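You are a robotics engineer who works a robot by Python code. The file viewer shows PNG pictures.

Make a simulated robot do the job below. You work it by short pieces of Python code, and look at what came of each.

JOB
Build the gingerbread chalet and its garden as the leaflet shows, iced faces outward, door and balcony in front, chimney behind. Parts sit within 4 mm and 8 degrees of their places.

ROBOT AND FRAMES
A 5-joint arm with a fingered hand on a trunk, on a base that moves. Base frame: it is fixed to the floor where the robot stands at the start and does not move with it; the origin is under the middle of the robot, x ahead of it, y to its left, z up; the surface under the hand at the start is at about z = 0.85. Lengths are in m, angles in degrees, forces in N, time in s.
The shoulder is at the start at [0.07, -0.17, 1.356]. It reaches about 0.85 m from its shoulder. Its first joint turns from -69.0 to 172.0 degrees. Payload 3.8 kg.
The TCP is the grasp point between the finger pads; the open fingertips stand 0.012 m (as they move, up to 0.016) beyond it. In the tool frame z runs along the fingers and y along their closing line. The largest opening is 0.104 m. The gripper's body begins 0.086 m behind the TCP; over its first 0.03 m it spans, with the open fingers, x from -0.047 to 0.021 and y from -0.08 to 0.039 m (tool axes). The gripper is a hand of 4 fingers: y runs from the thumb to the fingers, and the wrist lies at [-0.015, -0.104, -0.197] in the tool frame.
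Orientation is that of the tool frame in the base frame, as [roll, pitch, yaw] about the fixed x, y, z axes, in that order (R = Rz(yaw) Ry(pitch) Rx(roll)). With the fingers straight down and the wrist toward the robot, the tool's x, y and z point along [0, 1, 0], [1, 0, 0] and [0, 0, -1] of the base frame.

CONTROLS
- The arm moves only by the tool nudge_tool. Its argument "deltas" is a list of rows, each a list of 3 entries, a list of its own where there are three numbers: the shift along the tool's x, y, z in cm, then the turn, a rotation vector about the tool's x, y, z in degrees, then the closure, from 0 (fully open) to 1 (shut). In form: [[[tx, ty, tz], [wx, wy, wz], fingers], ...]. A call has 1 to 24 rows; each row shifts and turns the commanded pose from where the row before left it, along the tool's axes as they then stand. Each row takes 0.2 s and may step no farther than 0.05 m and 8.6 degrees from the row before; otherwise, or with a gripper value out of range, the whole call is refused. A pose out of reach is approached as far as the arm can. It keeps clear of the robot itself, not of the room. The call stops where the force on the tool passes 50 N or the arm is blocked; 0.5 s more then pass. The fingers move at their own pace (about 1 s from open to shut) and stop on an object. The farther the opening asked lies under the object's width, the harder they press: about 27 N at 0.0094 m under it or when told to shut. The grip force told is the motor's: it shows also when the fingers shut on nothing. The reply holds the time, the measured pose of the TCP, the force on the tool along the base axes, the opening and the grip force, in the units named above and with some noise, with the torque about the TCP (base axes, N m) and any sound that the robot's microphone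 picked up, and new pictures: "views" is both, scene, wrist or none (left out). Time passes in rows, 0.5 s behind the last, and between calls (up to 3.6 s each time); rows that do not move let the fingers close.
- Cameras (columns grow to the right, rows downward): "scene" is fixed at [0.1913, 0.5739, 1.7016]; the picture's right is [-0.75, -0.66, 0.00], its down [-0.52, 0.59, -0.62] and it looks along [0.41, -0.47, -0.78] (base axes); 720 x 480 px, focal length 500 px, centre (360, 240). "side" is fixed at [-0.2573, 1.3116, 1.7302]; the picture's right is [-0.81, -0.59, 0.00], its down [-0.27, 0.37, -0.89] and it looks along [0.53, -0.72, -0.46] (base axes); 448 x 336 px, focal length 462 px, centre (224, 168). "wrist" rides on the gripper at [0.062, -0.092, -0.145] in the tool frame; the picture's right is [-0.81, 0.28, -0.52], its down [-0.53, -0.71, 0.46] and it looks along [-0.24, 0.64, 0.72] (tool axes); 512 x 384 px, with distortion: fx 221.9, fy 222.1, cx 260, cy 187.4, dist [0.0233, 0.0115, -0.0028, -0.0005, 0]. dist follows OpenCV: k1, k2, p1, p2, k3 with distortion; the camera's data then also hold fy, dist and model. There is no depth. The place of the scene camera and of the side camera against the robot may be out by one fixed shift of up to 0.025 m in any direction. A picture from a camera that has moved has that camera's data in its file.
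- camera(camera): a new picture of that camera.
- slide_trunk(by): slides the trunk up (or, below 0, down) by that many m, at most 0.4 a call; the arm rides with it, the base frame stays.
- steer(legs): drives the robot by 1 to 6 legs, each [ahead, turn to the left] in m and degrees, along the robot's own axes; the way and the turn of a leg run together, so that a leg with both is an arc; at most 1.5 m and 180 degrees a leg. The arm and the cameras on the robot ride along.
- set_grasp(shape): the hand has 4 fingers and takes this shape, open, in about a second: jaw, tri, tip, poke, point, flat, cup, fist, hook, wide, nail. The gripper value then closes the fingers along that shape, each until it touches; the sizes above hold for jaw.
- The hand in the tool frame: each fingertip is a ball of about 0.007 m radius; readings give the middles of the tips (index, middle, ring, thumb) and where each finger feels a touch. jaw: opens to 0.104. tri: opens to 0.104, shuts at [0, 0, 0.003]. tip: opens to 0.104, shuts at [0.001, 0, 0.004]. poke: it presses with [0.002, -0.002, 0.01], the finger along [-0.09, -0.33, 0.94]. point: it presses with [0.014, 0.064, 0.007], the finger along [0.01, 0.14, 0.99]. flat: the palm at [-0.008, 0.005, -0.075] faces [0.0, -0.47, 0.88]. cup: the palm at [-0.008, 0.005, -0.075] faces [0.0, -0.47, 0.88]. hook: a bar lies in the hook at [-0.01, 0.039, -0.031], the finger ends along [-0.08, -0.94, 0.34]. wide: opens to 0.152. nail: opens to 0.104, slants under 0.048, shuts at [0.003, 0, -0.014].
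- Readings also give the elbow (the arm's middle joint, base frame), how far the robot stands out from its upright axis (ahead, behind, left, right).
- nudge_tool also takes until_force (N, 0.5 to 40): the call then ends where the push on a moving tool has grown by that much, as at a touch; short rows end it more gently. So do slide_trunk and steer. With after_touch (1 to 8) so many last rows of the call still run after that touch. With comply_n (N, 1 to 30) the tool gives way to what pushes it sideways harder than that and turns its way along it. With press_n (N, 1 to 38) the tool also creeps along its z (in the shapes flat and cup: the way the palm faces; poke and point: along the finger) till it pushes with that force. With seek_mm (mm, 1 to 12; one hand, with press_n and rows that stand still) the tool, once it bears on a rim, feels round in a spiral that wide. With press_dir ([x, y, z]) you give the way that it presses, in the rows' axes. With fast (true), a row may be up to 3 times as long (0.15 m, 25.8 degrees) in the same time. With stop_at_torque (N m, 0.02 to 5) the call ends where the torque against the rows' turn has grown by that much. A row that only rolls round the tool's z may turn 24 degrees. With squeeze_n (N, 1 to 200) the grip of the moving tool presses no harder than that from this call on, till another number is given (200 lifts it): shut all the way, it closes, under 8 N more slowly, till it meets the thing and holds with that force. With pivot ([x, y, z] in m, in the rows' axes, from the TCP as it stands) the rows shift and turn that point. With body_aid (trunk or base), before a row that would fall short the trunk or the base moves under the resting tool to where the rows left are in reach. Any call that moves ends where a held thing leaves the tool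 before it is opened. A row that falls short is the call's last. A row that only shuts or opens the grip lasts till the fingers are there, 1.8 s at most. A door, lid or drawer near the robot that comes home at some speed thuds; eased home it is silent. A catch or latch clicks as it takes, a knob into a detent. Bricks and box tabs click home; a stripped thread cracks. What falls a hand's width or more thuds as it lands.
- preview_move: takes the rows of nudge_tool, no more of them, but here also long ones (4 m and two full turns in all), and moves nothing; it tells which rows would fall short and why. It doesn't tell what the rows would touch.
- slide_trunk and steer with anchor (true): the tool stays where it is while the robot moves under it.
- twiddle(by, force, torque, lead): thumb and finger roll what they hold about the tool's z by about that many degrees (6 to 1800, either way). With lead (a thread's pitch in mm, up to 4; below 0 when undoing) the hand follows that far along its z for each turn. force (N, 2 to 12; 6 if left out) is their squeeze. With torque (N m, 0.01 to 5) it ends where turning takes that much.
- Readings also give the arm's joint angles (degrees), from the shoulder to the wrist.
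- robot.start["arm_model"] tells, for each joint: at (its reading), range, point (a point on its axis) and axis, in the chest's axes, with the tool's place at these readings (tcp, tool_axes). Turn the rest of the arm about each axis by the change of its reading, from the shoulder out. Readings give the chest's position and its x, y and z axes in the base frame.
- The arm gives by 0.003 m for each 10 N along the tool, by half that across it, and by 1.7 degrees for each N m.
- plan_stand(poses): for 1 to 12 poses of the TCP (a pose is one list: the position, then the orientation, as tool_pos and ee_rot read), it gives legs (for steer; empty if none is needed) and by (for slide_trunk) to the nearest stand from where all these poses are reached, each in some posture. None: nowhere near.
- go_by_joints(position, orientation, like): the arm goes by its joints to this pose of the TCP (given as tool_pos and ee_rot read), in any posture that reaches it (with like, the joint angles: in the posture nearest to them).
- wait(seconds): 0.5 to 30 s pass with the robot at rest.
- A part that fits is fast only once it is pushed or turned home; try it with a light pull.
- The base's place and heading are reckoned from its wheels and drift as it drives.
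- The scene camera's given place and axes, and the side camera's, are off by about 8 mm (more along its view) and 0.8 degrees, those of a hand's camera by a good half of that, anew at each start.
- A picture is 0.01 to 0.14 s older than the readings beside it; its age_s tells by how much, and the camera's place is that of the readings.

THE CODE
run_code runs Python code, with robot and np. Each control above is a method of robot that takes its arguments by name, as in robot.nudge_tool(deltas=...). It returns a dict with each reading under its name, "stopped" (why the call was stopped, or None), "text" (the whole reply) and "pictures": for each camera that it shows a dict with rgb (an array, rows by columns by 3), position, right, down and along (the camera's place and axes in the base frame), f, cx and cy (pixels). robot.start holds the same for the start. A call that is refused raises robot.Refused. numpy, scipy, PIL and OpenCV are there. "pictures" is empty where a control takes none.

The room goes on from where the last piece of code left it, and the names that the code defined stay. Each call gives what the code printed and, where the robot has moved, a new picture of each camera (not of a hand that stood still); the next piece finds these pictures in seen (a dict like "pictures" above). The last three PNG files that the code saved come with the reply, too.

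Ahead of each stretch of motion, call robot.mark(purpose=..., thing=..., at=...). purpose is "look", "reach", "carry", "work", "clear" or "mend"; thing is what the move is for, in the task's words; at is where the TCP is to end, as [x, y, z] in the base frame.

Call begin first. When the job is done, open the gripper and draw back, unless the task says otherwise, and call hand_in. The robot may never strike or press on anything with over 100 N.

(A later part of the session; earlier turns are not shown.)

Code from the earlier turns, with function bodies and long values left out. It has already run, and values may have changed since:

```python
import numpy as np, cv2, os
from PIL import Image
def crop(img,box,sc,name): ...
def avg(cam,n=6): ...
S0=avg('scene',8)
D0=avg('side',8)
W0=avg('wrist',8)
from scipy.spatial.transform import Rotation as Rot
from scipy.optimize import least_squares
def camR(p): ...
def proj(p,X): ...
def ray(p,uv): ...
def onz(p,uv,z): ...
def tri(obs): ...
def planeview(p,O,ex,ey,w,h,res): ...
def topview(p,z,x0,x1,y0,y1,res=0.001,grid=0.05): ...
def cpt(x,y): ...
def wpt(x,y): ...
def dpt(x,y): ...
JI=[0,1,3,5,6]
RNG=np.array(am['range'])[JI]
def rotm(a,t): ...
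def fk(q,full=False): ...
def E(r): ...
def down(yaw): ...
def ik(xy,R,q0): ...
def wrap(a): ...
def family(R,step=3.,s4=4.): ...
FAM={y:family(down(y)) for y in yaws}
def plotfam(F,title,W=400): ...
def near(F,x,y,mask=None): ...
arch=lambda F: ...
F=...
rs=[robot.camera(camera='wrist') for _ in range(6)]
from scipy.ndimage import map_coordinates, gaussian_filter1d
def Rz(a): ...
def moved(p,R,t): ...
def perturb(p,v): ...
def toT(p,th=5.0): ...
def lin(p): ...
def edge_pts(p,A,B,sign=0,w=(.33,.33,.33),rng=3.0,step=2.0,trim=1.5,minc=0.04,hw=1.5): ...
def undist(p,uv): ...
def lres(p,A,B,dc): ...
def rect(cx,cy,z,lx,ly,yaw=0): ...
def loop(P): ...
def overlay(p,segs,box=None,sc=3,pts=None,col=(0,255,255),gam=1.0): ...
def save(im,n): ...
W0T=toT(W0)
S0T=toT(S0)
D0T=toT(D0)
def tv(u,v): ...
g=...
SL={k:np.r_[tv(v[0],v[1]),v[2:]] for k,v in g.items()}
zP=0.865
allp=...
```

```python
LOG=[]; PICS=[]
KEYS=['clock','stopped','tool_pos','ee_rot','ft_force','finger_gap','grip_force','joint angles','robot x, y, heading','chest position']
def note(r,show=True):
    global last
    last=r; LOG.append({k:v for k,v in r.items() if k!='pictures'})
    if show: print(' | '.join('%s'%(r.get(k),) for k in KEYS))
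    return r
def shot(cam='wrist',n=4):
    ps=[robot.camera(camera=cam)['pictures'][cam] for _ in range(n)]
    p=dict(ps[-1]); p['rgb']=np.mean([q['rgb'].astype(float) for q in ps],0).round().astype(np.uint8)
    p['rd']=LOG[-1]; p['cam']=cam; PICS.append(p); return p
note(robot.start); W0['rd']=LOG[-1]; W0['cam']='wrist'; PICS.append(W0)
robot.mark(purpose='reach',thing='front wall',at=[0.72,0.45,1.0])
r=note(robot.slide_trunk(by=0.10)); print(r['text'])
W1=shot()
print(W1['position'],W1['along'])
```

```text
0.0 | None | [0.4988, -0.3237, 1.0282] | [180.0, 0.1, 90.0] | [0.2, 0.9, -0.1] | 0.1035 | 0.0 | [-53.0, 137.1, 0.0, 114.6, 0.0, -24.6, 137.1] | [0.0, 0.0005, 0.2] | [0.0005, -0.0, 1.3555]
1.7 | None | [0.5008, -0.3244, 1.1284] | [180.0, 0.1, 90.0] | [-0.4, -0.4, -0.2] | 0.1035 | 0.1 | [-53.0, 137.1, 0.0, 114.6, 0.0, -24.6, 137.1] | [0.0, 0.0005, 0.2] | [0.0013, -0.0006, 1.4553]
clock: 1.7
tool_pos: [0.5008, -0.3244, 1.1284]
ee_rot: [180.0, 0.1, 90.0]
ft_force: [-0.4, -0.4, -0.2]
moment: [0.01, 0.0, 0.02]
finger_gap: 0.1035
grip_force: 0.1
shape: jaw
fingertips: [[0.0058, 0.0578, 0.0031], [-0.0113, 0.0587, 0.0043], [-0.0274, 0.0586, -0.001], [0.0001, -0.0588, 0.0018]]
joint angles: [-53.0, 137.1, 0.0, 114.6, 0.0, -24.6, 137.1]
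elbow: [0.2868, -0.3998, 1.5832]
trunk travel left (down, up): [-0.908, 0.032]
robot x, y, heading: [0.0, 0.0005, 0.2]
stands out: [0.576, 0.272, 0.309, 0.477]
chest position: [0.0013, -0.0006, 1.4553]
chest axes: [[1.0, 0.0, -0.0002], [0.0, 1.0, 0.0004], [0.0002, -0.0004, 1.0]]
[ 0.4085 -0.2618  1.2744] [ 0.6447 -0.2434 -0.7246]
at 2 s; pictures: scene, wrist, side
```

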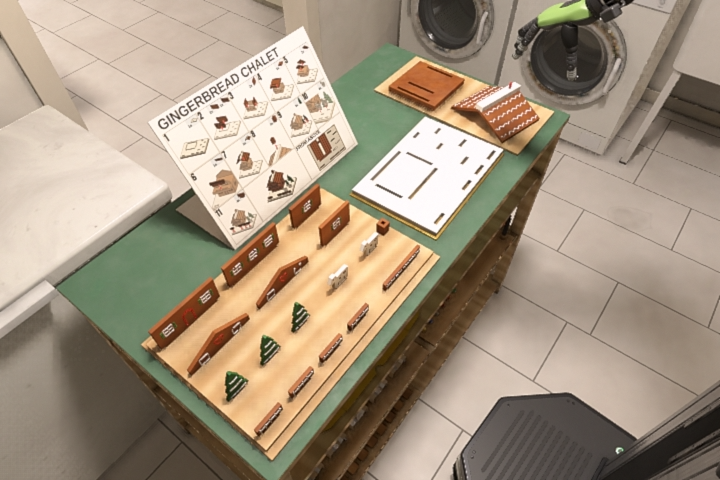

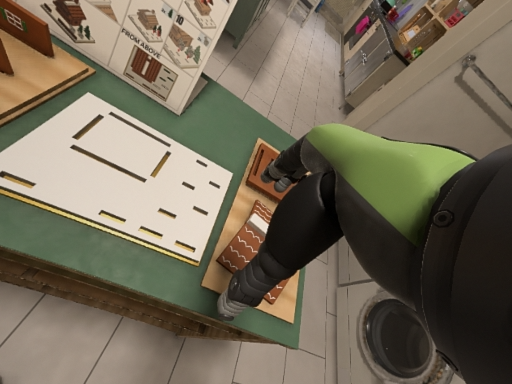

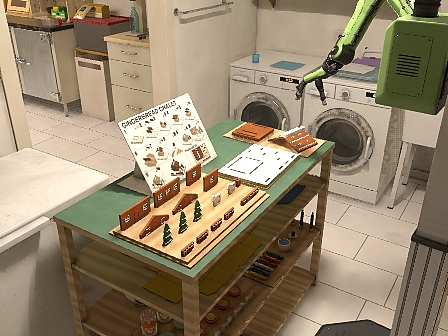

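```python
S1=shot('scene',6); D1=shot('side',4)
class Fit:
    def __init__(s,par,model,views):
        # par: name->(value,sigma); model(P,vname)->list of (A,B,sign,w); views: name->(pic,camfun(P),weight)
        s.P={k:np.atleast_1d(np.array(v[0],float)) for k,v in par.items()}; s.P0={k:v.copy() for k,v in s.P.items()}
        s.S={k:np.ones(len(s.P[k]))*np.array(v[1],float) for k,v in par.items()}; s.model=model; s.views=views; s.extra=None
    def un(s,x):
        P={};i=0
        for k in s.P0: n=len(s.P0[k]); P[k]=s.P0[k]+x[i:i+n]*s.S[k]; i+=n
        return P
    def measure(s,rng=2.0,step=2.0,trim=1.5,minc=0.04):
        s.M={}
        for vn,(pic,cf,wt) in s.views.items():
            lin(pic); c=cf(s.P); c['_lin']=pic['_lin']; ids=[];pts=[];sg_=[];ww=[]
            for i,sg in enumerate(s.model(s.P,vn)):
                if sg[2] is None: continue
                m,_=edge_pts(c,sg[0],sg[1],sign=sg[2],w=sg[3],rng=rng,step=step,trim=trim,minc=minc)
                ids+=[i]*len(m); pts+=list(m); sg_+=[sg[2]]*len(m); ww+=[min(1,(12/max(len(m),1))**.5)]*len(m)
            pts=np.array(pts).reshape(-1,2); s.M[vn]=(np.array(ids,int),pts,undist(c,pts),np.array(sg_),np.array(ww))
    def vres(s,P,vn):
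        pic,cf,wt=s.views[vn]; ids,pts,dc,sg_,ww=s.M[vn]
        if len(ids)==0: return np.zeros(0)
        c=cf(P); sg=s.model(P,vn); Rm=np.array([c['right'],c['down'],c['along']])
        A=(np.array([q[0] for q in sg])-c['position'])@Rm.T; B=(np.array([q[1] for q in sg])-c['position'])@Rm.T
        n=np.cross(A,B); n/=np.hypot(n[:,0],n[:,1])[:,None]+1e-12
        r=(dc*n[ids]).sum(1)/dc[:,2]*c['f']
        b=P.get('bias_'+pic.get('cam','wrist'))
        if b is not None: r=r-b[0]*sg_
        return r
    def solve(s,c=0.3):
        x0=np.concatenate([(s.P[k]-s.P0[k])/s.S[k] for k in s.P0])
        def f(x):
            P=s.un(x); rs=[]
            for vn in s.views:
                r=s.vres(P,vn); r=np.sign(r)*c*np.sqrt(np.log1p((r/c)**2)); rs.append(r*s.M[vn][4]/s.views[vn][2])
            if s.extra: rs.append(s.extra(P))
            return np.concatenate(rs+[x])
        r=least_squares(f,x0,method='lm',diff_step=None,max_nfev=40*len(x0)); s.P=s.un(r.x)
        sd=np.sqrt(np.diag(np.linalg.inv(r.jac.T@r.jac))); Z=s.un(sd); s.sd={k:Z[k]-s.P0[k] for k in Z}
    def run(s,rngs=(3,1.5,1.0),**kw):
        for g in rngs: s.measure(rng=g,**kw); s.solve(c=max(0.25,g/4))
        return s
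    def report(s,keys=None):
        for k in keys or s.P: print(k,s.P[k],'+-',s.sd[k])
        print({vn:(len(s.M[vn][0]),round(float(np.median(np.abs(s.vres(s.P,vn))))*1.48,2) if len(s.M[vn][0]) else 0) for vn in s.views})
    def show(s,vn,box=None,sc=3,pts=True,gam=1.0):
        return overlay(s.views[vn][1](s.P),s.model(s.P,vn),box,sc,s.M[vn][1] if pts else None,gam=gam)
BL=(0,0.2,0.8)
names=['back','front','left','right','t1','t2','t3','s1','s2','f1','f2','f3','f4']
SL['f1']=np.array([0.527,-0.10,.0085,.038])
for k in('f2','f3','f4'): SL[k][0]=0.527
LEN={'back':0,'front':0,'left':1,'right':1,'t1':2,'t2':2,'t3':2,'s1':3,'s2':3,'f1':4,'f2':4,'f3':4,'f4':4}
def plate_model(P,vn):
    z=P['z'][0]; out=[]
    for k in names:
        l=P['len'][LEN[k]]; w=P['w'][0]; c=P[k]
        Q=rect(c[0],c[1],z,*((l,w) if LEN[k]==1 else (w,l)))
        for j,(A,B) in enumerate(loop(Q)):
            out.append((A,B,None if (k[0]=='f' and k!='front' and j==0 and vn[0]=='W') else 1,BL))
    c=P['plate']
    for A,B in loop(rect(c[0],c[1],z,c[2],c[3])): out.append((A,B,-1,BL))
    return out
par={k:(SL[k][:2],0.01) for k in names}
par.update(z=(0.865,0.02),w=(0.009,0.002),len=([.124,.072,.026,.032,.038],0.005),plate=([0.6235,-0.227,.22,.325],0.01),wr=([0,0,0],0.01),d1=([0,0,0,0,0,0],[2e-4]*3+[3e-4]*3),bias_wrist=(0,0.3))
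views={'W0':(W0,lambda P:perturb(W0T,np.r_[0,0,0,P['wr']]),0.1),
       'W1':(W1,lambda P:perturb(dict(W0T,rgb=W1['rgb']),np.r_[0,0,0.1,P['wr']]+P['d1']),0.1)}
f=Fit(par,plate_model,views).run((3,2,1)); f.report()
save(f.show('W1',(0,70,260,280),5),'a.png')
crop(S1['rgb'],(445,70,555,160),11,'b.png')
```

```text
back [ 0.7143 -0.18  ] +- [0.0008 0.0004]
front [ 0.6121 -0.1799] +- [0.0005 0.0004]
left [ 0.6632 -0.1138] +- [0.0007 0.0005]
right [ 0.6631 -0.2462] +- [0.0007 0.0003]
t1 [ 0.7143 -0.3125] +- [0.0008 0.01  ]
t2 [ 0.6782 -0.3605] +- [0.0007 0.0004]
t3 [ 0.6451 -0.3123] +- [0.0006 0.0003]
s1 [ 0.6051 -0.3553] +- [0.0005 0.0003]
s2 [ 0.571  -0.3022] +- [0.0005 0.0003]
f1 [ 0.5279 -0.101 ] +- [0.0004 0.0005]
f2 [ 0.5278 -0.2321] +- [0.0004 0.0003]
f3 [ 0.5278 -0.2942] +- [0.0004 0.0002]
f4 [ 0.5278 -0.3564] +- [0.0004 0.0003]
z [0.869] +- [0.0008]
w [0.0091] +- [0.0001]
len [0.1227 0.0725 0.0264 0.0323 0.0384] +- [0.0003 0.0002 0.0002 0.0001 0.0001]
plate [ 0.623  -0.2301  0.2204  0.3206] +- [0.0006 0.0003 0.0005 0.0007]
wr [-0.003  -0.007  -0.0063] +- [0.0006 0.0008 0.0004]
d1 [-0.0005  0.0002  0.      0.0006  0.0003 -0.0003] +- [0.0001 0.0001 0.0002 0.0002 0.0002 0.0002]
bias_wrist [0.189] +- [0.0253]
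{'W0': (760, 0.06), 'W1': (652, 0.07)}
at 2 s; pictures: a.png, b.png
```

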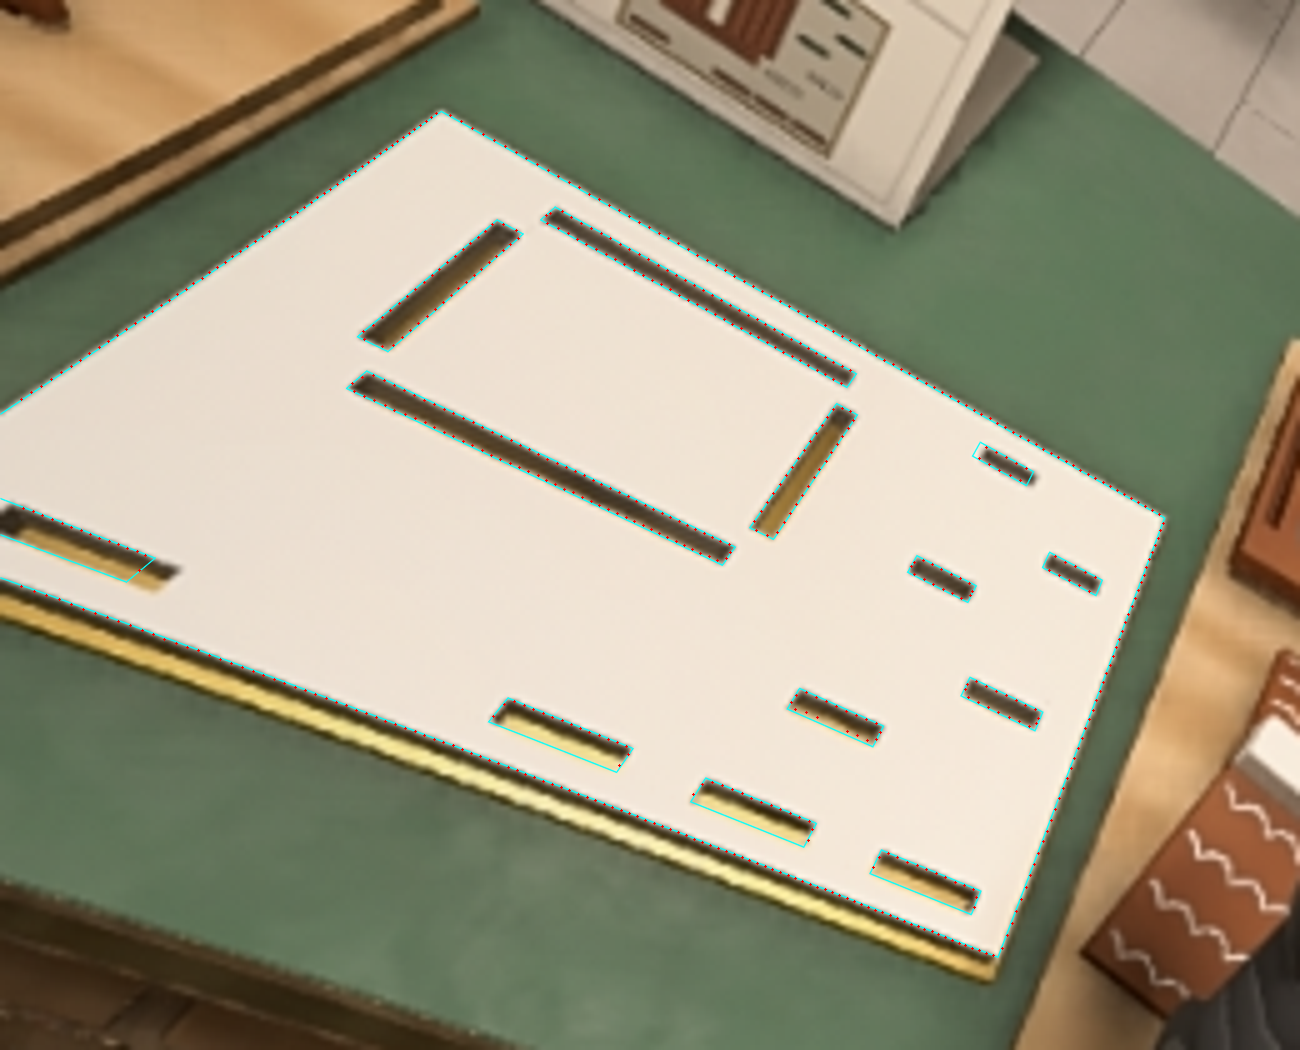

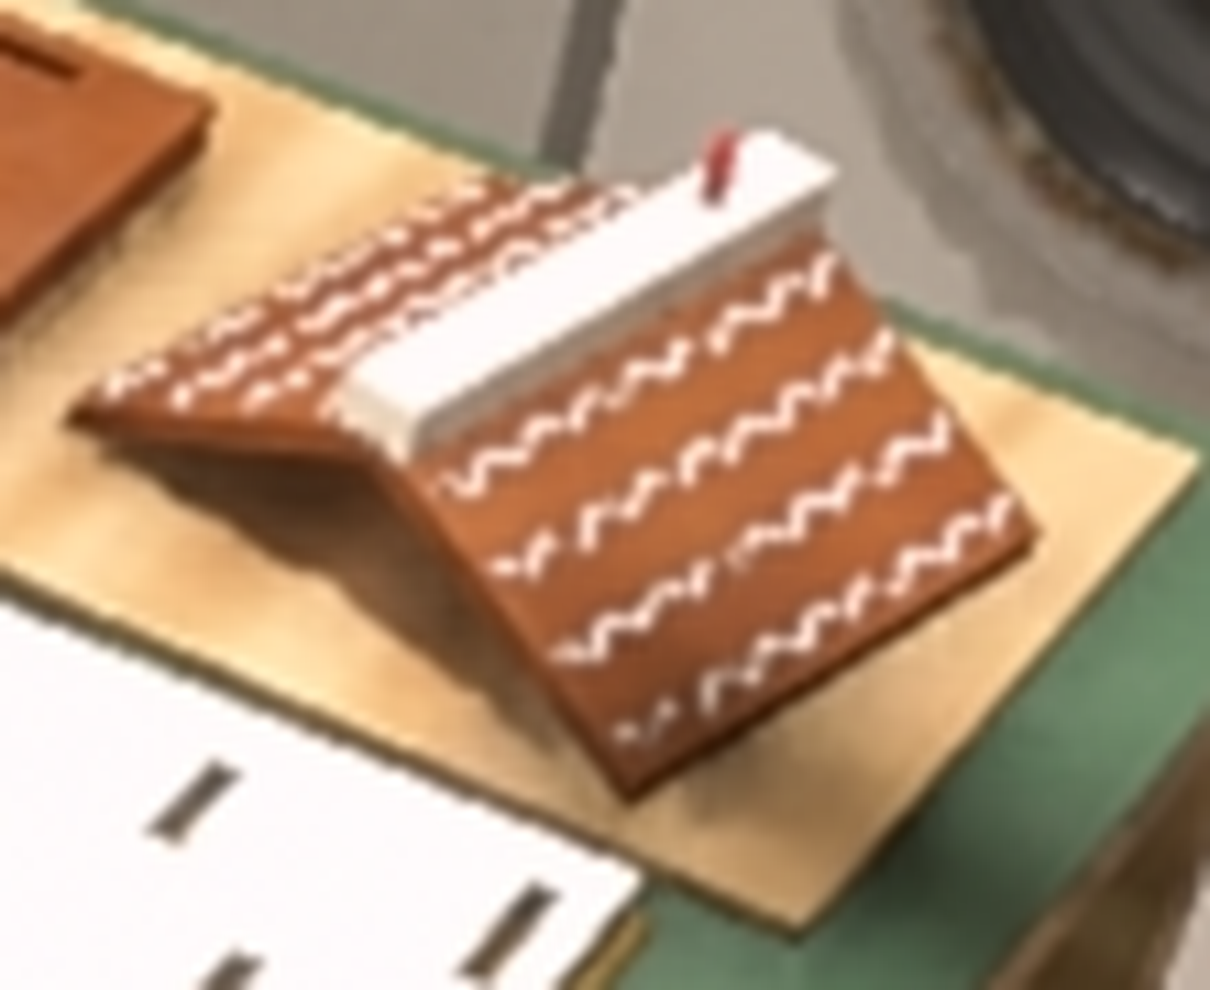

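```python
SL['t1'][:2]=[0.714,-0.315]; SL['f1'][:2]=[0.528,-0.108]
for k in names:
    if k not in('t1','f1'): SL[k][:2]=f.P[k]
par.update({k:(SL[k][:2],0.01) for k in names}); par.update(z=(0.869,0.02),wr=(f.P['wr'],0.01),plate=([0.623,-0.230,.22,.32],[1e-2,1e-2,1e-4,1e-4]))
f=Fit(par,plate_model,views).run((2,1.5,1),trim=1.0,step=1.5); f.report()
for k in names: print(k,((f.P[k]-f.P['plate'][:2])*1000).round(1))
c0=views['W0'][1](f.P); c1=views['W1'][1](f.P)
print('edge',onz(c0,[(0,230),(335,353)],0.853))
save(np.hstack([topview(c0,0.853,0.40,1.0,-0.75,0.15,0.001),topview(c1,0.853,0.40,1.0,-0.75,0.15,0.001)]),'a.png')
```

```text
back [ 0.7138 -0.1803] +- [0.0003 0.0003]
front [ 0.6117 -0.1803] +- [0.0002 0.0003]
left [ 0.6628 -0.1142] +- [0.0002 0.0003]
right [ 0.6627 -0.2463] +- [0.0002 0.0002]
t1 [ 0.7138 -0.3154] +- [0.0003 0.0003]
t2 [ 0.6778 -0.3605] +- [0.0002 0.0003]
t3 [ 0.6447 -0.3124] +- [0.0002 0.0003]
s1 [ 0.6047 -0.3553] +- [0.0002 0.0003]
s2 [ 0.5707 -0.3022] +- [0.0002 0.0002]
f1 [ 0.5277 -0.1081] +- [0.0002 0.0003]
f2 [ 0.5276 -0.2322] +- [0.0002 0.0002]
f3 [ 0.5276 -0.2942] +- [0.0002 0.0002]
f4 [ 0.5276 -0.3563] +- [0.0002 0.0002]
z [0.8696] +- [0.0002]
w [0.0091] +- [0.0001]
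len [0.1226 0.0723 0.0263 0.0322 0.0383] +- [0.0001 0.0002 0.0001 0.0001 0.0001]
plate [ 0.6226 -0.2303  0.22    0.32  ] +- [0.0002 0.0003 0.0001 0.0001]
wr [-0.0031 -0.0072 -0.0064] +- [0.0006 0.0006 0.0003]
d1 [-0.0005  0.0002 -0.0001  0.0006  0.0003 -0.0004] +- [0.0001 0.0001 0.0001 0.0002 0.0002 0.0002]
bias_wrist [0.1878] +- [0.0222]
{'W0': (1042, 0.06), 'W1': (897, 0.07)}
back [91.1 50. ]
front [-10.9  50. ]
left [ 40.2 116.1]
right [ 40.  -16.1]
t1 [ 91.1 -85.1]
t2 [  55.1 -130.2]
t3 [ 22.1 -82.1]
s1 [ -17.9 -125.1]
s2 [-51.9 -72. ]
f1 [-94.9 122.2]
f2 [-95.  -2.]
f3 [-95. -64.]
f4 [ -95.  -126.1]
edge [[ 0.447  -0.1724  0.853 ]
 [ 0.4341 -0.6342  0.853 ]]
at 2 s; pictures: a.png
```

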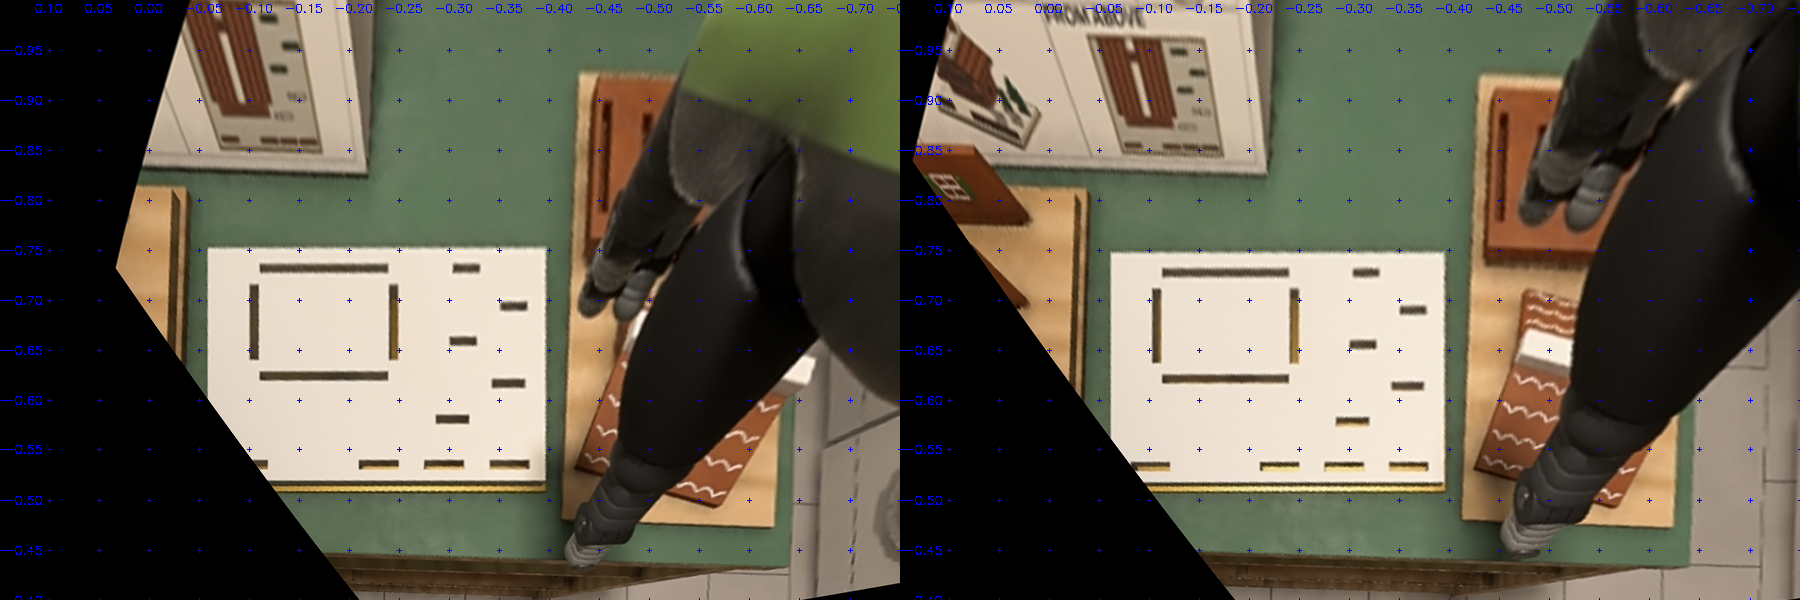

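```python
FP=f
robot.mark(purpose='reach',thing='front wall',at=[0.72,0.45,1.0])
r=note(robot.steer(legs=[[0.085,0],[0,32]])); print(r['text'])
W2=shot(); crop(W2['rgb'],(0,0,512,384),3,'a.png')
```

```text
4.8 | None | [0.6799, -0.0078, 1.1278] | [180.0, 0.0, 122.3] | [0.4, 0.7, -0.2] | 0.1036 | 0.1 | [-53.0, 137.1, 0.0, 114.7, 0.0, -24.7, 137.1] | [0.087, -0.0043, 32.3] | [0.0854, -0.0006, 1.4544]
clock: 4.8
tool_pos: [0.6799, -0.0078, 1.1278]
ee_rot: [180.0, 0.0, 122.3]
ft_force: [0.4, 0.7, -0.2]
moment: [-0.01, -0.02, 0.02]
finger_gap: 0.1036
grip_force: 0.1
shape: jaw
fingertips: [[0.0058, 0.0578, 0.0031], [-0.0113, 0.0587, 0.0043], [-0.0274, 0.0586, -0.001], [0.0001, -0.0588, 0.0018]]
joint angles: [-53.0, 137.1, 0.0, 114.7, 0.0, -24.7, 137.1]
elbow: [0.541, -0.1889, 1.5819]
trunk travel left (down, up): [-0.908, 0.032]
robot x, y, heading: [0.087, -0.0043, 32.3]
stands out: [0.576, 0.272, 0.309, 0.476]
chest position: [0.0854, -0.0006, 1.4544]
chest axes: [[0.8466, 0.5322, -0.0002], [-0.5322, 0.8466, -0.0002], [0.0, 0.0003, 1.0]]
at 5 s; pictures: scene, wrist, side, a.png
```

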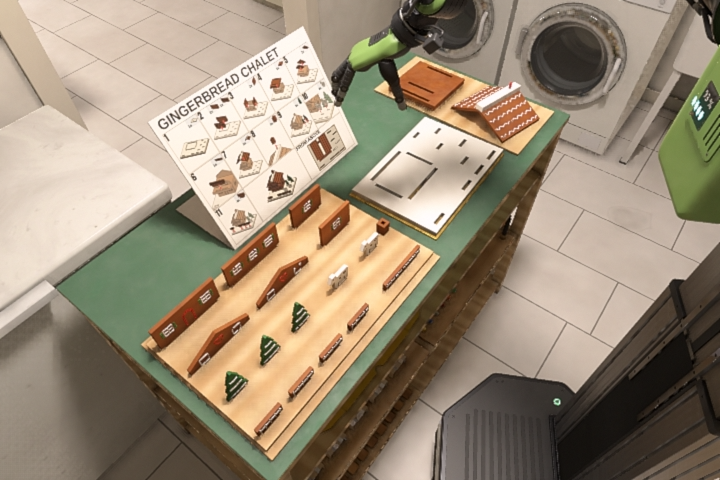

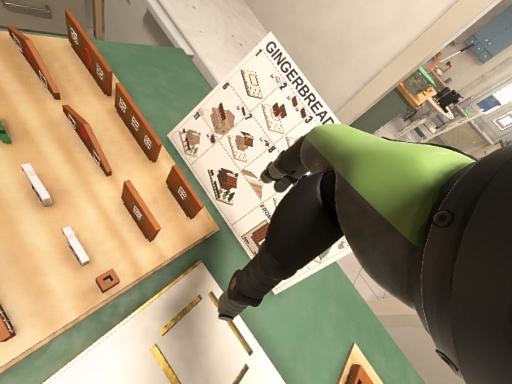

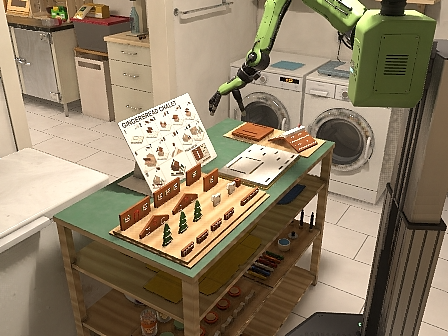

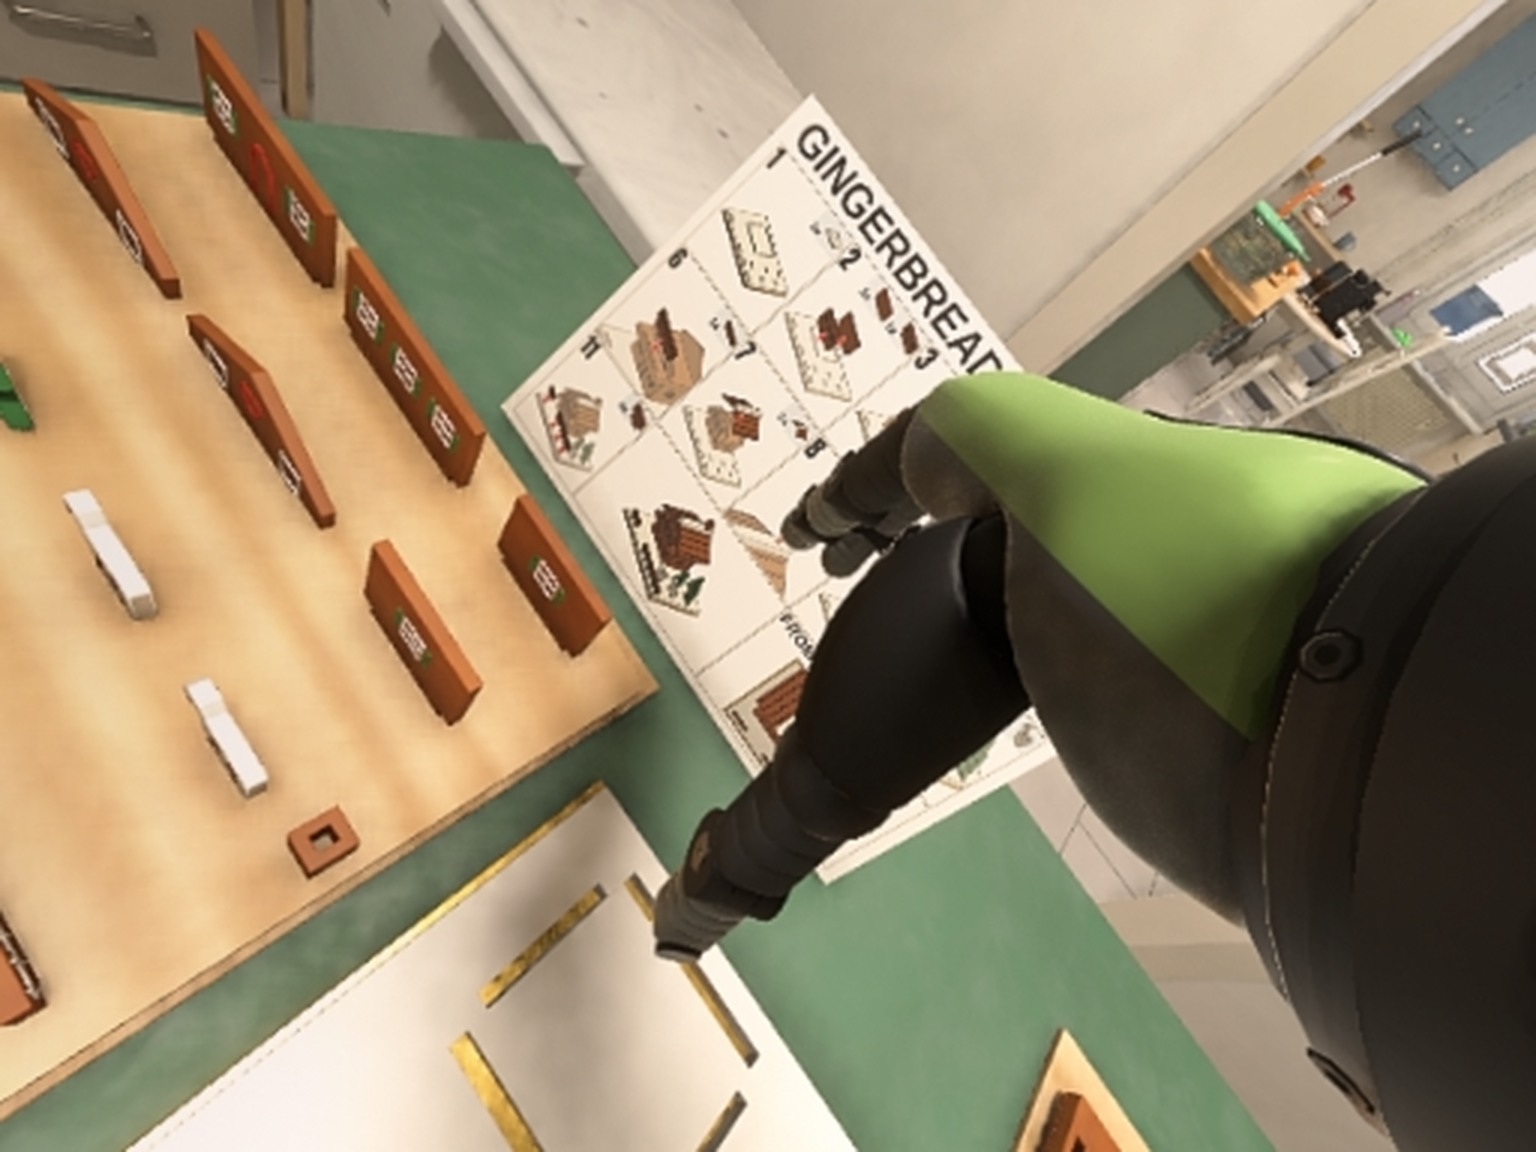

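```python
r=note(robot.steer(legs=[[0,33]]))
W3=shot(); crop(W3['rgb'],(0,0,512,384),3,'a.png')
```

```text
6.9 | None | [0.5853, 0.3231, 1.129] | [-180.0, 0.0, 155.9] | [0.2, 0.9, -0.6] | 0.1036 | 0.1 | [-53.1, 137.2, 0.0, 114.6, 0.0, -24.6, 137.2] | [0.0869, -0.0027, 66.0] | [0.0852, -0.0015, 1.4554]
at 7 s; pictures: scene, wrist, side, a.png
```

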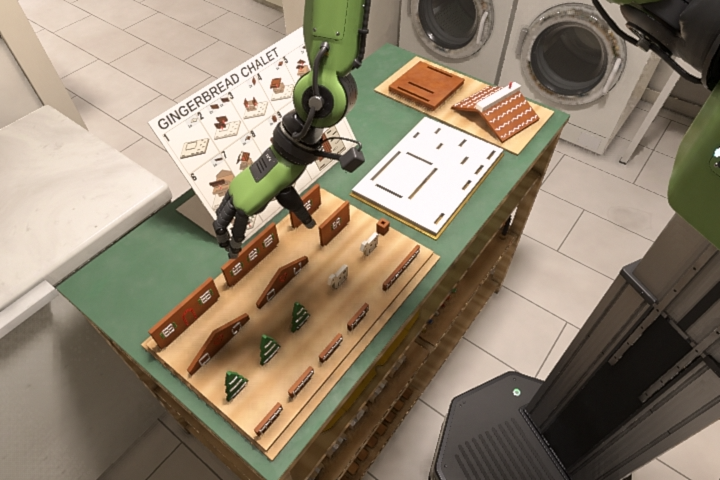

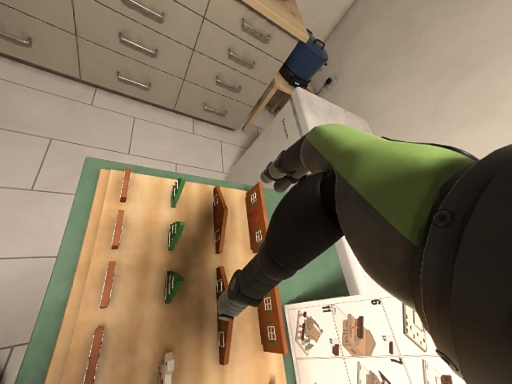

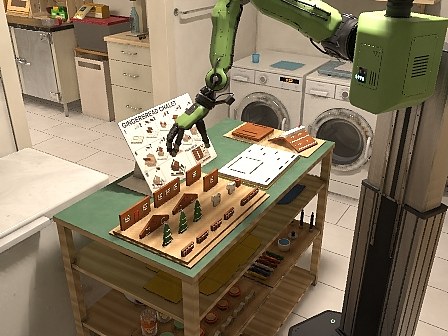

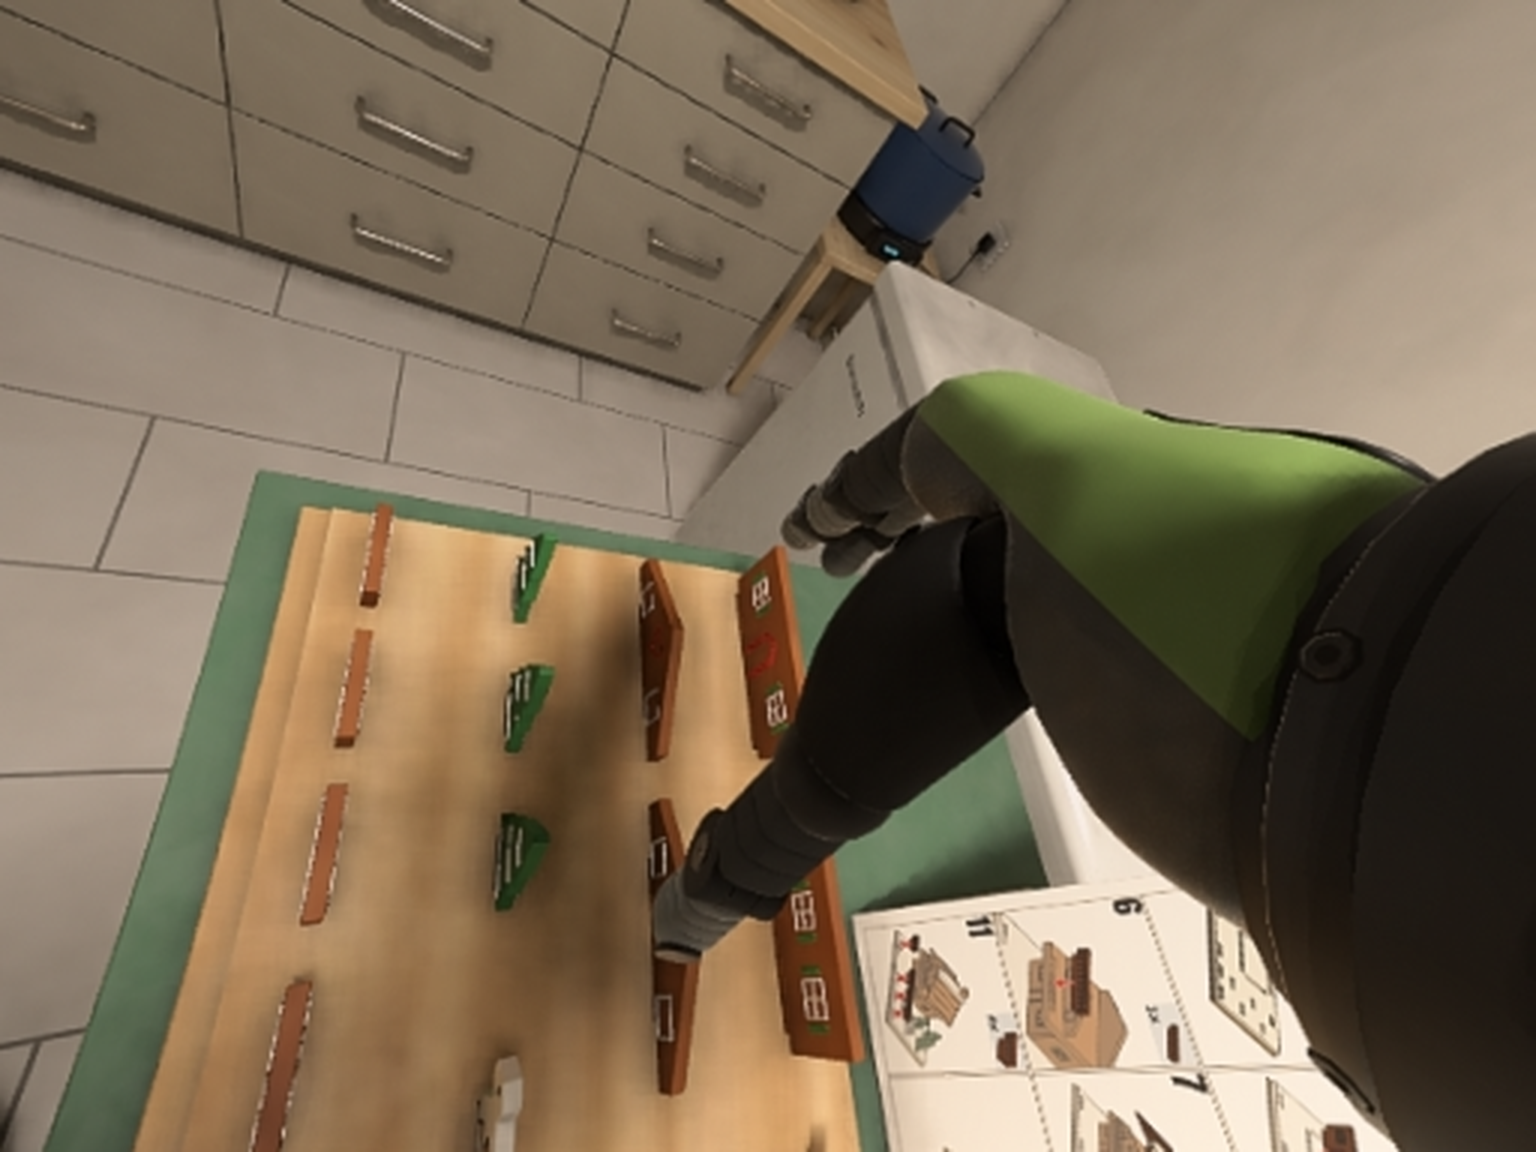

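```python
PC=np.array([0.6226,-0.2303]); ZP=0.8696
SLOT={'back':(.091,.05),'front':(-.011,.05),'left':(.040,.116),'right':(.040,-.016),'t1':(.091,-.085),'t2':(.055,-.130),'t3':(.022,-.082),'s1':(-.018,-.125),'s2':(-.052,-.072),'f1':(-.095,.122),'f2':(-.095,-.002),'f3':(-.095,-.064),'f4':(-.095,-.126)}
SLOT={k:PC+v for k,v in SLOT.items()}; SLEN=[.1224,.0724,.0264,.0324,.0384]; SW=0.0091
wr_cam=camR(W0T)@FP.P['wr']
def wfix(p):
    q=toT(p); return perturb(q,np.r_[0,0,0,camR(q).T@wr_cam])
c0,c1,c2,c3=[wfix(p) for p in (W0,W1,W2,W3)]
def bpt(x,y): return (130+x/4,170+y/4)
def apt(x,y): return (140+x/5,15+y/5)
pl=rect(*PC,ZP,.22,.32)
cams={'0':c0,'1':c1,'2':c2,'3':c3,'S':S0T,'D':D0T}
OB={'leafBL':{'2':wpt(502,407),'3':wpt(852,915),'S':apt(478,1172)},
'leafTL':{'2':wpt(812,94),'S':apt(40,540),'D':dpt(135,215)},
'leafTR':{'S':apt(815,55),'D':dpt(488,62)},
'leafBR':{'2':wpt(825,883),'0':wpt(575,250),'S':apt(1090,645),'D':dpt(635,382)},
'trayFL':{'3':wpt(300,508),'S':bpt(565,1160),'D':dpt(505,940)},
'trayFLu':{'3':wpt(335,510),'S':bpt(545,1120)},
'trayBR':{'2':wpt(660,688),'0':wpt(283,68)},
'tabFL':{'3':wpt(258,472),'D':dpt(512,990)},
'tabFR':{'0':wpt(1008,1062),'S':cpt(1148,375),'D':dpt(1222,315)},
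'chim':{'2':wpt(323,843),'S':bpt(1012,210)},
'fwL':{'2':wpt(203,32),'3':wpt(780,548),'S':bpt(80,652)},
'fwR':{'2':wpt(328,220),'S':bpt(328,435)},
'bwL':{'2':wpt(353,250),'S':bpt(368,392)},
'bwR':{'2':wpt(478,430),'3':wpt(853,1060),'S':bpt(580,213)},
'sw1L':{'2':wpt(524,497),'S':bpt(640,162)},'sw1R':{'2':wpt(605,620),'S':bpt(755,58)},
'sw2L':{'2':wpt(380,543),'S':bpt(760,230)},'sw2R':{'2':wpt(474,687),'S':bpt(872,128)},
'g1top':{'2':wpt(86,117),'3':wpt(677,625),'S':bpt(335,648)},
'g2top':{'2':wpt(257,370),'S':bpt(605,392)},
'tr1':{'3':wpt(548,537),'S':bpt(395,808)},'tr2':{'3':wpt(546,670),'S':bpt(538,662)},'tr3':{'3':wpt(543,830),'S':bpt(665,533)},
'pFR':{'0':wpt(668,738),'S':cpt(820,545)},'pBR':{'0':wpt(762,450),'S':cpt(428,380),'D':dpt(820,320)},'pBL':{'0':wpt(253,130),'2':wpt(604,785),'S':cpt(58,748),'D':dpt(640,455)},'pFL':{'S':cpt(482,968),'D':dpt(885,525)}}
FIX={'pFR':pl[0],'pFL':pl[1],'pBL':pl[2],'pBR':pl[3]}
free=[k for k in OB if k not in FIX]
X0=np.array([tri([(cams[c],uv) for c,uv in OB[k].items()])[0] for k in free])
def unp(x):
    C=dict(cams)
    for i,c in enumerate('23SD'): C[c]=perturb(cams[c],x[6*i:6*i+6])
    return C,dict(zip(free,x[24:].reshape(-1,3)),**FIX)
sg=np.r_[[.004,.004,.001,.002,.002,.01]*2,[.02]*3+[.014]*3,[.02]*3+[.014]*3]
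def fr(x):
    C,X=unp(x); return np.concatenate([(proj(C[c],X[k])[0]-uv)/0.6 for k in OB for c,uv in OB[k].items()]+[x[:24]/sg])
r_=least_squares(fr,np.r_[np.zeros(24),X0.ravel()],x_scale=0.001,loss='soft_l1'); C,X=unp(r_.x)
print(r_.x[:24].reshape(4,6),np.std(r_.fun))
for k in OB: print(k,X[k],[round(float(np.linalg.norm(proj(C[c],X[k])[0]-uv)),1) for c,uv in OB[k].items()])
save(topview(C['S'],0.87,0.40,0.95,-0.65,0.55,0.0008),'a.png')
```

```text
[[ 0.0053 -0.0026 -0.0001 -0.0003 -0.0003  0.0023]
 [ 0.0099 -0.0034  0.0004 -0.0002 -0.0006  0.0021]
 [ 0.0102  0.0012 -0.0095  0.012  -0.0028 -0.015 ]
 [ 0.014   0.0091 -0.0121 -0.0054 -0.0017 -0.0109]] 0.5994922099221259
leafBL [0.8396 0.2002 0.8549] [0.1, 0.3, 0.2]
leafTL [0.9902 0.1955 1.1144] [0.0, 0.2, 0.3]
leafTR [ 0.9664 -0.2152  1.1208] [0.1, 0.1]
leafBR [ 0.824  -0.2179  0.8548] [0.1, 0.4, 0.5, 0.2]
trayFL [0.4955 0.469  0.8548] [0.3, 0.6, 0.2]
trayFLu [0.5112 0.4644 0.8638] [0.6, 0.7]
trayBR [ 0.8054 -0.0412  0.8596] [0.2, 0.1]
tabFL [0.4724 0.4946 0.8463] [0.1, 0.1]
tabFR [ 0.4351 -0.6465  0.8433] [0.4, 0.6, 0.4]
chim [ 0.6076 -0.0118  0.8956] [0.3, 0.8]
fwL [0.7799 0.4445 0.9299] [0.2, 0.8, 0.4]
fwR [0.774  0.3054 0.9279] [0.6, 0.6]
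bwL [0.7736 0.2789 0.9314] [0.7, 0.8]
bwR [0.7661 0.1412 0.9331] [0.6, 0.7, 0.1]
sw1L [0.7682 0.0949 0.9278] [0.3, 0.3]
sw1R [0.7626 0.0062 0.9316] [0.2, 0.2]
sw2L [0.6871 0.0969 0.9313] [0.1, 0.2]
sw2R [0.684  0.0096 0.9303] [0.2, 0.3]
g1top [0.6976 0.379  0.9214] [0.5, 0.6, 0.4]
g2top [0.6898 0.2116 0.9243] [0.2, 0.2]
tr1 [0.6134 0.4192 0.9421] [0.5, 0.4]
tr2 [0.6105 0.3395 0.944 ] [0.0, 0.0]
tr3 [0.6079 0.2629 0.9461] [0.4, 0.8]
pFR [ 0.5126 -0.3903  0.8696] [1.5, 0.8]
pBR [ 0.7326 -0.3903  0.8696] [0.6, 0.4, 0.3]
pBL [ 0.7326 -0.0703  0.8696] [0.7, 0.4, 0.7, 0.7]
pFL [ 0.5126 -0.0703  0.8696] [0.5, 0.2]
at 7 s; pictures: a.png
```

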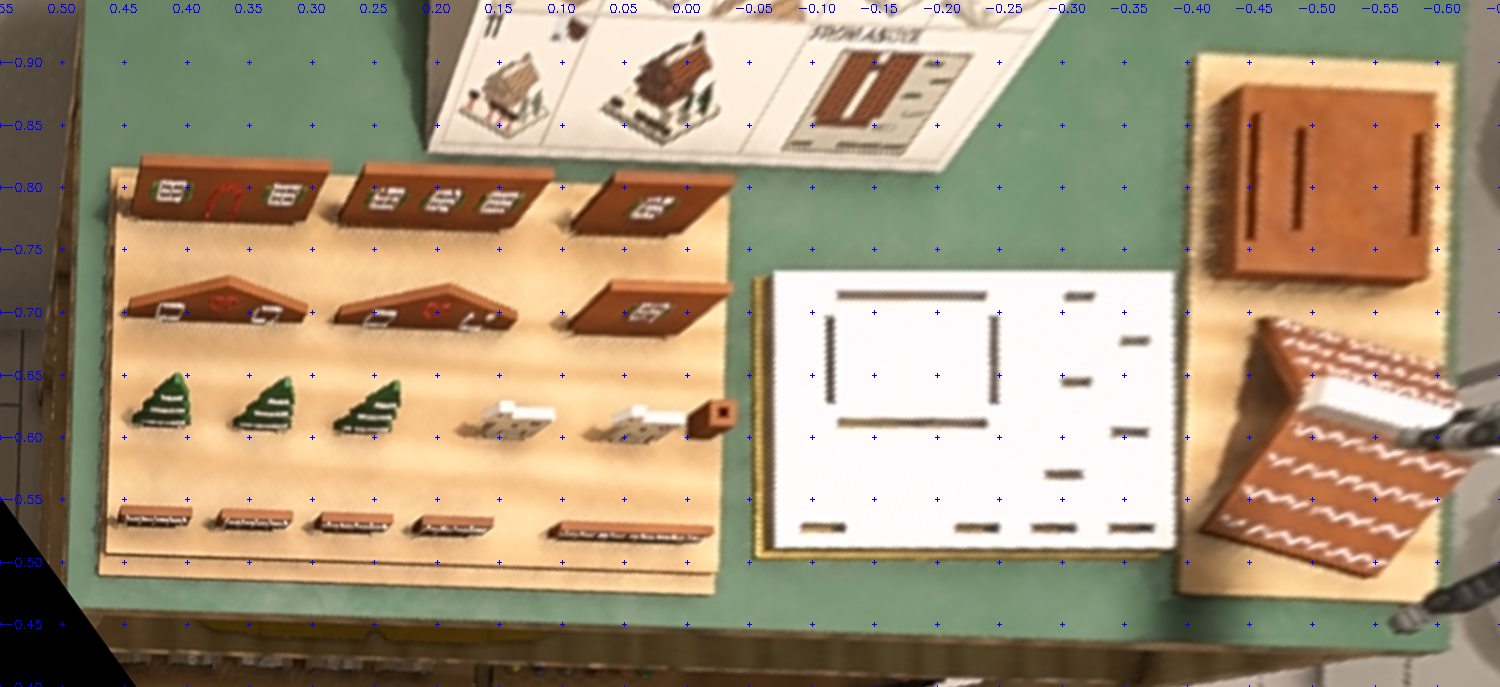

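```python
XP=X; CS=C['S']; CD=C['D']
def H(R,p): M=np.eye(4); M[:3,:3]=R; M[:3,3]=p; return M
def FK(q): p,R=fk(q); return H(R,p)
def chest(r=None):
    r=r or last; R=np.array(r['chest axes']).T; U,_,V=np.linalg.svd(R); return H(U@V,r['chest position'])
def qnow(r=None): return np.array((r or last)['joint angles'])[JI]
def tool(r=None): r=r or last; return H(E(r['ee_rot']),r['tool_pos'])
def rows_from(Ms,grip):
    g=np.ones(len(Ms)-1)*grip; out=[]
    for A,B,c in zip(Ms[:-1],Ms[1:],g):
        D=np.linalg.inv(A)@B
        out.append([[round(float(v),4) for v in D[:3,3]*100],[round(float(v),4) for v in np.degrees(Rot.from_matrix(D[:3,:3]).as_rotvec())],float(c)])
    return out
def resample(qs,dmax,amax,nmin=2,ease=True):
    from scipy.interpolate import CubicSpline
    qs=np.array(qs); t=np.linspace(0,1,len(qs)); sp=CubicSpline(t,qs,bc_type='natural') if len(qs)>2 else (lambda u:qs[0]+np.outer(u,qs[1]-qs[0]))
    u=np.linspace(0,1,121); Qs=sp(u); Ms=[FK(q) for q in Qs]
    c=[max(np.linalg.norm(b[:3,3]-a[:3,3])/dmax,np.degrees(Rot.from_matrix(a[:3,:3].T@b[:3,:3]).magnitude())/amax,np.abs(qb-qa).max()/(amax*1.5),1e-9) for a,b,qa,qb in zip(Ms[:-1],Ms[1:],Qs[:-1],Qs[1:])]
    c=np.r_[0,np.cumsum(c)]; n=max(nmin,int(np.ceil(c[-1]))+2)
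    w=np.minimum(np.minimum(np.arange(1,n+1),np.arange(n,0,-1))/3.,1) if ease else np.ones(n)
    s=np.r_[0,np.cumsum(w)]/w.sum()*c[-1]
    return sp(np.interp(s,c,u))
def optpath(q0,q1,up=None,wt=1.0,zmin=None,n=12,init=None,pen=None):
    # up: direction in the tool frame that should stay upright
    up=np.array([0,0,-1.]) if up is None else up
    Q0=np.linspace(q0,q1,n+1) if init is None else np.array(init)
    def f(x):
        Qs=np.vstack([q0,x.reshape(-1,5),q1]); P=[fk(q) for q in Qs]; ps=np.array([p for p,R in P])
        r=[np.diff(Qs,axis=0).ravel()*0.03,np.diff(Qs,2,axis=0).ravel()*0.15,np.diff(ps,axis=0).ravel()*15,np.diff(ps,2,axis=0).ravel()*40,np.array([(R@up)[:2] for p,R in P]).ravel()*10*wt]
        if zmin is not None: r.append(np.clip(zmin-ps[:,2],0,None)*300)
        if pen is not None: r.append(np.concatenate([pen(q,p,R) for q,(p,R) in zip(Qs,P)]))
        return np.concatenate(r)
    lo=np.tile(RNG[:,0]+1.5,n-1);hi=np.tile(RNG[:,1]-1.5,n-1)
    r=least_squares(f,np.clip(Q0[1:-1].ravel(),lo+.01,hi-.01),bounds=(lo,hi),max_nfev=40,x_scale=10)
    return np.vstack([q0,r.x.reshape(-1,5),q1])
def descr(qs,up=(0,0,-1)):
    for q in qs:
        p,R,pts=fk(q,True); print(q.round(0),p.round(3),'tilt %.0f yaw %.0f'%(np.degrees(np.arccos(np.clip((R@np.array(up))[2],-1,1))),np.degrees(np.arctan2(R[1,1],R[0,1]))+90),'elbow',pts[2].round(2))
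def get_cmd(n=10):
    rng=np.random.default_rng(0); tips=np.array(last['fingertips']); obs=[]
    for i in range(n):
        d=rng.uniform(-1,1,3)*(2 if i<n-4 else 70); r=robot.preview_move(deltas=[[list(map(float,d)),[0,0,0],0]])
        obs.append((tips+d/100,np.array(r['fingertips at the last pose, as now bent (base frame)'])))
    A=np.vstack([o[0] for o in obs]);B=np.vstack([o[1] for o in obs]); R=Rot.align_vectors(B-B.mean(0),A-A.mean(0))[0].as_matrix()
    return H(R,B.mean(0)-R@A.mean(0))
def dpose(A,B):
    return np.r_[(B[:3,3]-A[:3,3])*1000,np.degrees(Rot.from_matrix(B[:3,:3]@A[:3,:3].T).as_rotvec())].round(2)
Mc=get_cmd(); print('cmd vs tool',dpose(tool(),Mc),'cmd vs fk',dpose(chest()@FK(qnow()),Mc))
q0=qnow(); q1,e,z=ik(np.array([0.47,-0.69]),down(0),np.array([41,45,30,-61,62.])); print(q1,e,z)
qs=optpath(q0,q1,wt=0.3,zmin=-0.43); descr(qs)
Qs=resample(qs,0.045,7.5); rows=rows_from([FK(q) for q in Qs],0.5); print(len(rows)); print(robot.preview_move(deltas=rows)['text'])
```

```text
cmd vs tool [ 0.46 -0.02 -0.81 -0.07  0.01 -0.13] cmd vs fk [ 0.88  1.17  0.35 -0.01 -0.04 -0.  ]
[ 38.8099  44.0293  30.5181 -60.5479  64.1763] 4.473248507931631e-14 -0.43970189776460616
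[-53. 137. 115. -25. 137.] [ 0.5   -0.323 -0.327] tilt 0 yaw 90 elbow [ 0.29 -0.4   0.13]
[-52. 124. 115. -28. 128.] [ 0.475 -0.361 -0.343] tilt 2 yaw 86 elbow [ 0.24 -0.45  0.09]
[-50. 112. 116. -31. 120.] [ 0.453 -0.397 -0.359] tilt 5 yaw 80 elbow [ 0.19 -0.48  0.06]
[-47.  99. 115. -36. 112.] [ 0.434 -0.434 -0.373] tilt 9 yaw 73 elbow [ 0.13 -0.5   0.01]
[-42.  86. 113. -41. 104.] [ 0.421 -0.47  -0.386] tilt 12 yaw 64 elbow [ 0.08 -0.51 -0.04]
[-35.  74. 109. -46.  97.] [ 0.415 -0.506 -0.399] tilt 15 yaw 54 elbow [ 0.04 -0.5  -0.09]
[-26.  64. 104. -53.  91.] [ 0.417 -0.541 -0.411] tilt 17 yaw 43 elbow [ 0.03 -0.48 -0.14]
[-16.  57.  96. -59.  85.] [ 0.427 -0.575 -0.421] tilt 17 yaw 33 elbow [ 0.05 -0.45 -0.19]
[ -4.  51.  86. -64.  80.] [ 0.439 -0.607 -0.427] tilt 16 yaw 23 elbow [ 0.08 -0.43 -0.21]
[  7.  48.  74. -67.  75.] [ 0.453 -0.636 -0.429] tilt 13 yaw 15 elbow [ 0.13 -0.42 -0.22]
[ 18.  46.  61. -68.  71.] [ 0.464 -0.661 -0.428] tilt 9 yaw 8 elbow [ 0.17 -0.41 -0.21]
[ 29.  45.  46. -66.  67.] [ 0.47 -0.68 -0.43] tilt 5 yaw 3 elbow [ 0.21 -0.41 -0.2 ]
[ 39.  44.  31. -61.  64.] [ 0.47 -0.69 -0.44] tilt 0 yaw 0 elbow [ 0.25 -0.41 -0.17]
18
every row is in reach
fingertips at the last pose, as now bent (base frame): [[0.963, 0.127, 1.013], [0.957, 0.111, 1.012], [0.95, 0.095, 1.016], [0.854, 0.169, 1.014]]
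at 7 s; pictures: scene, wrist, side
```

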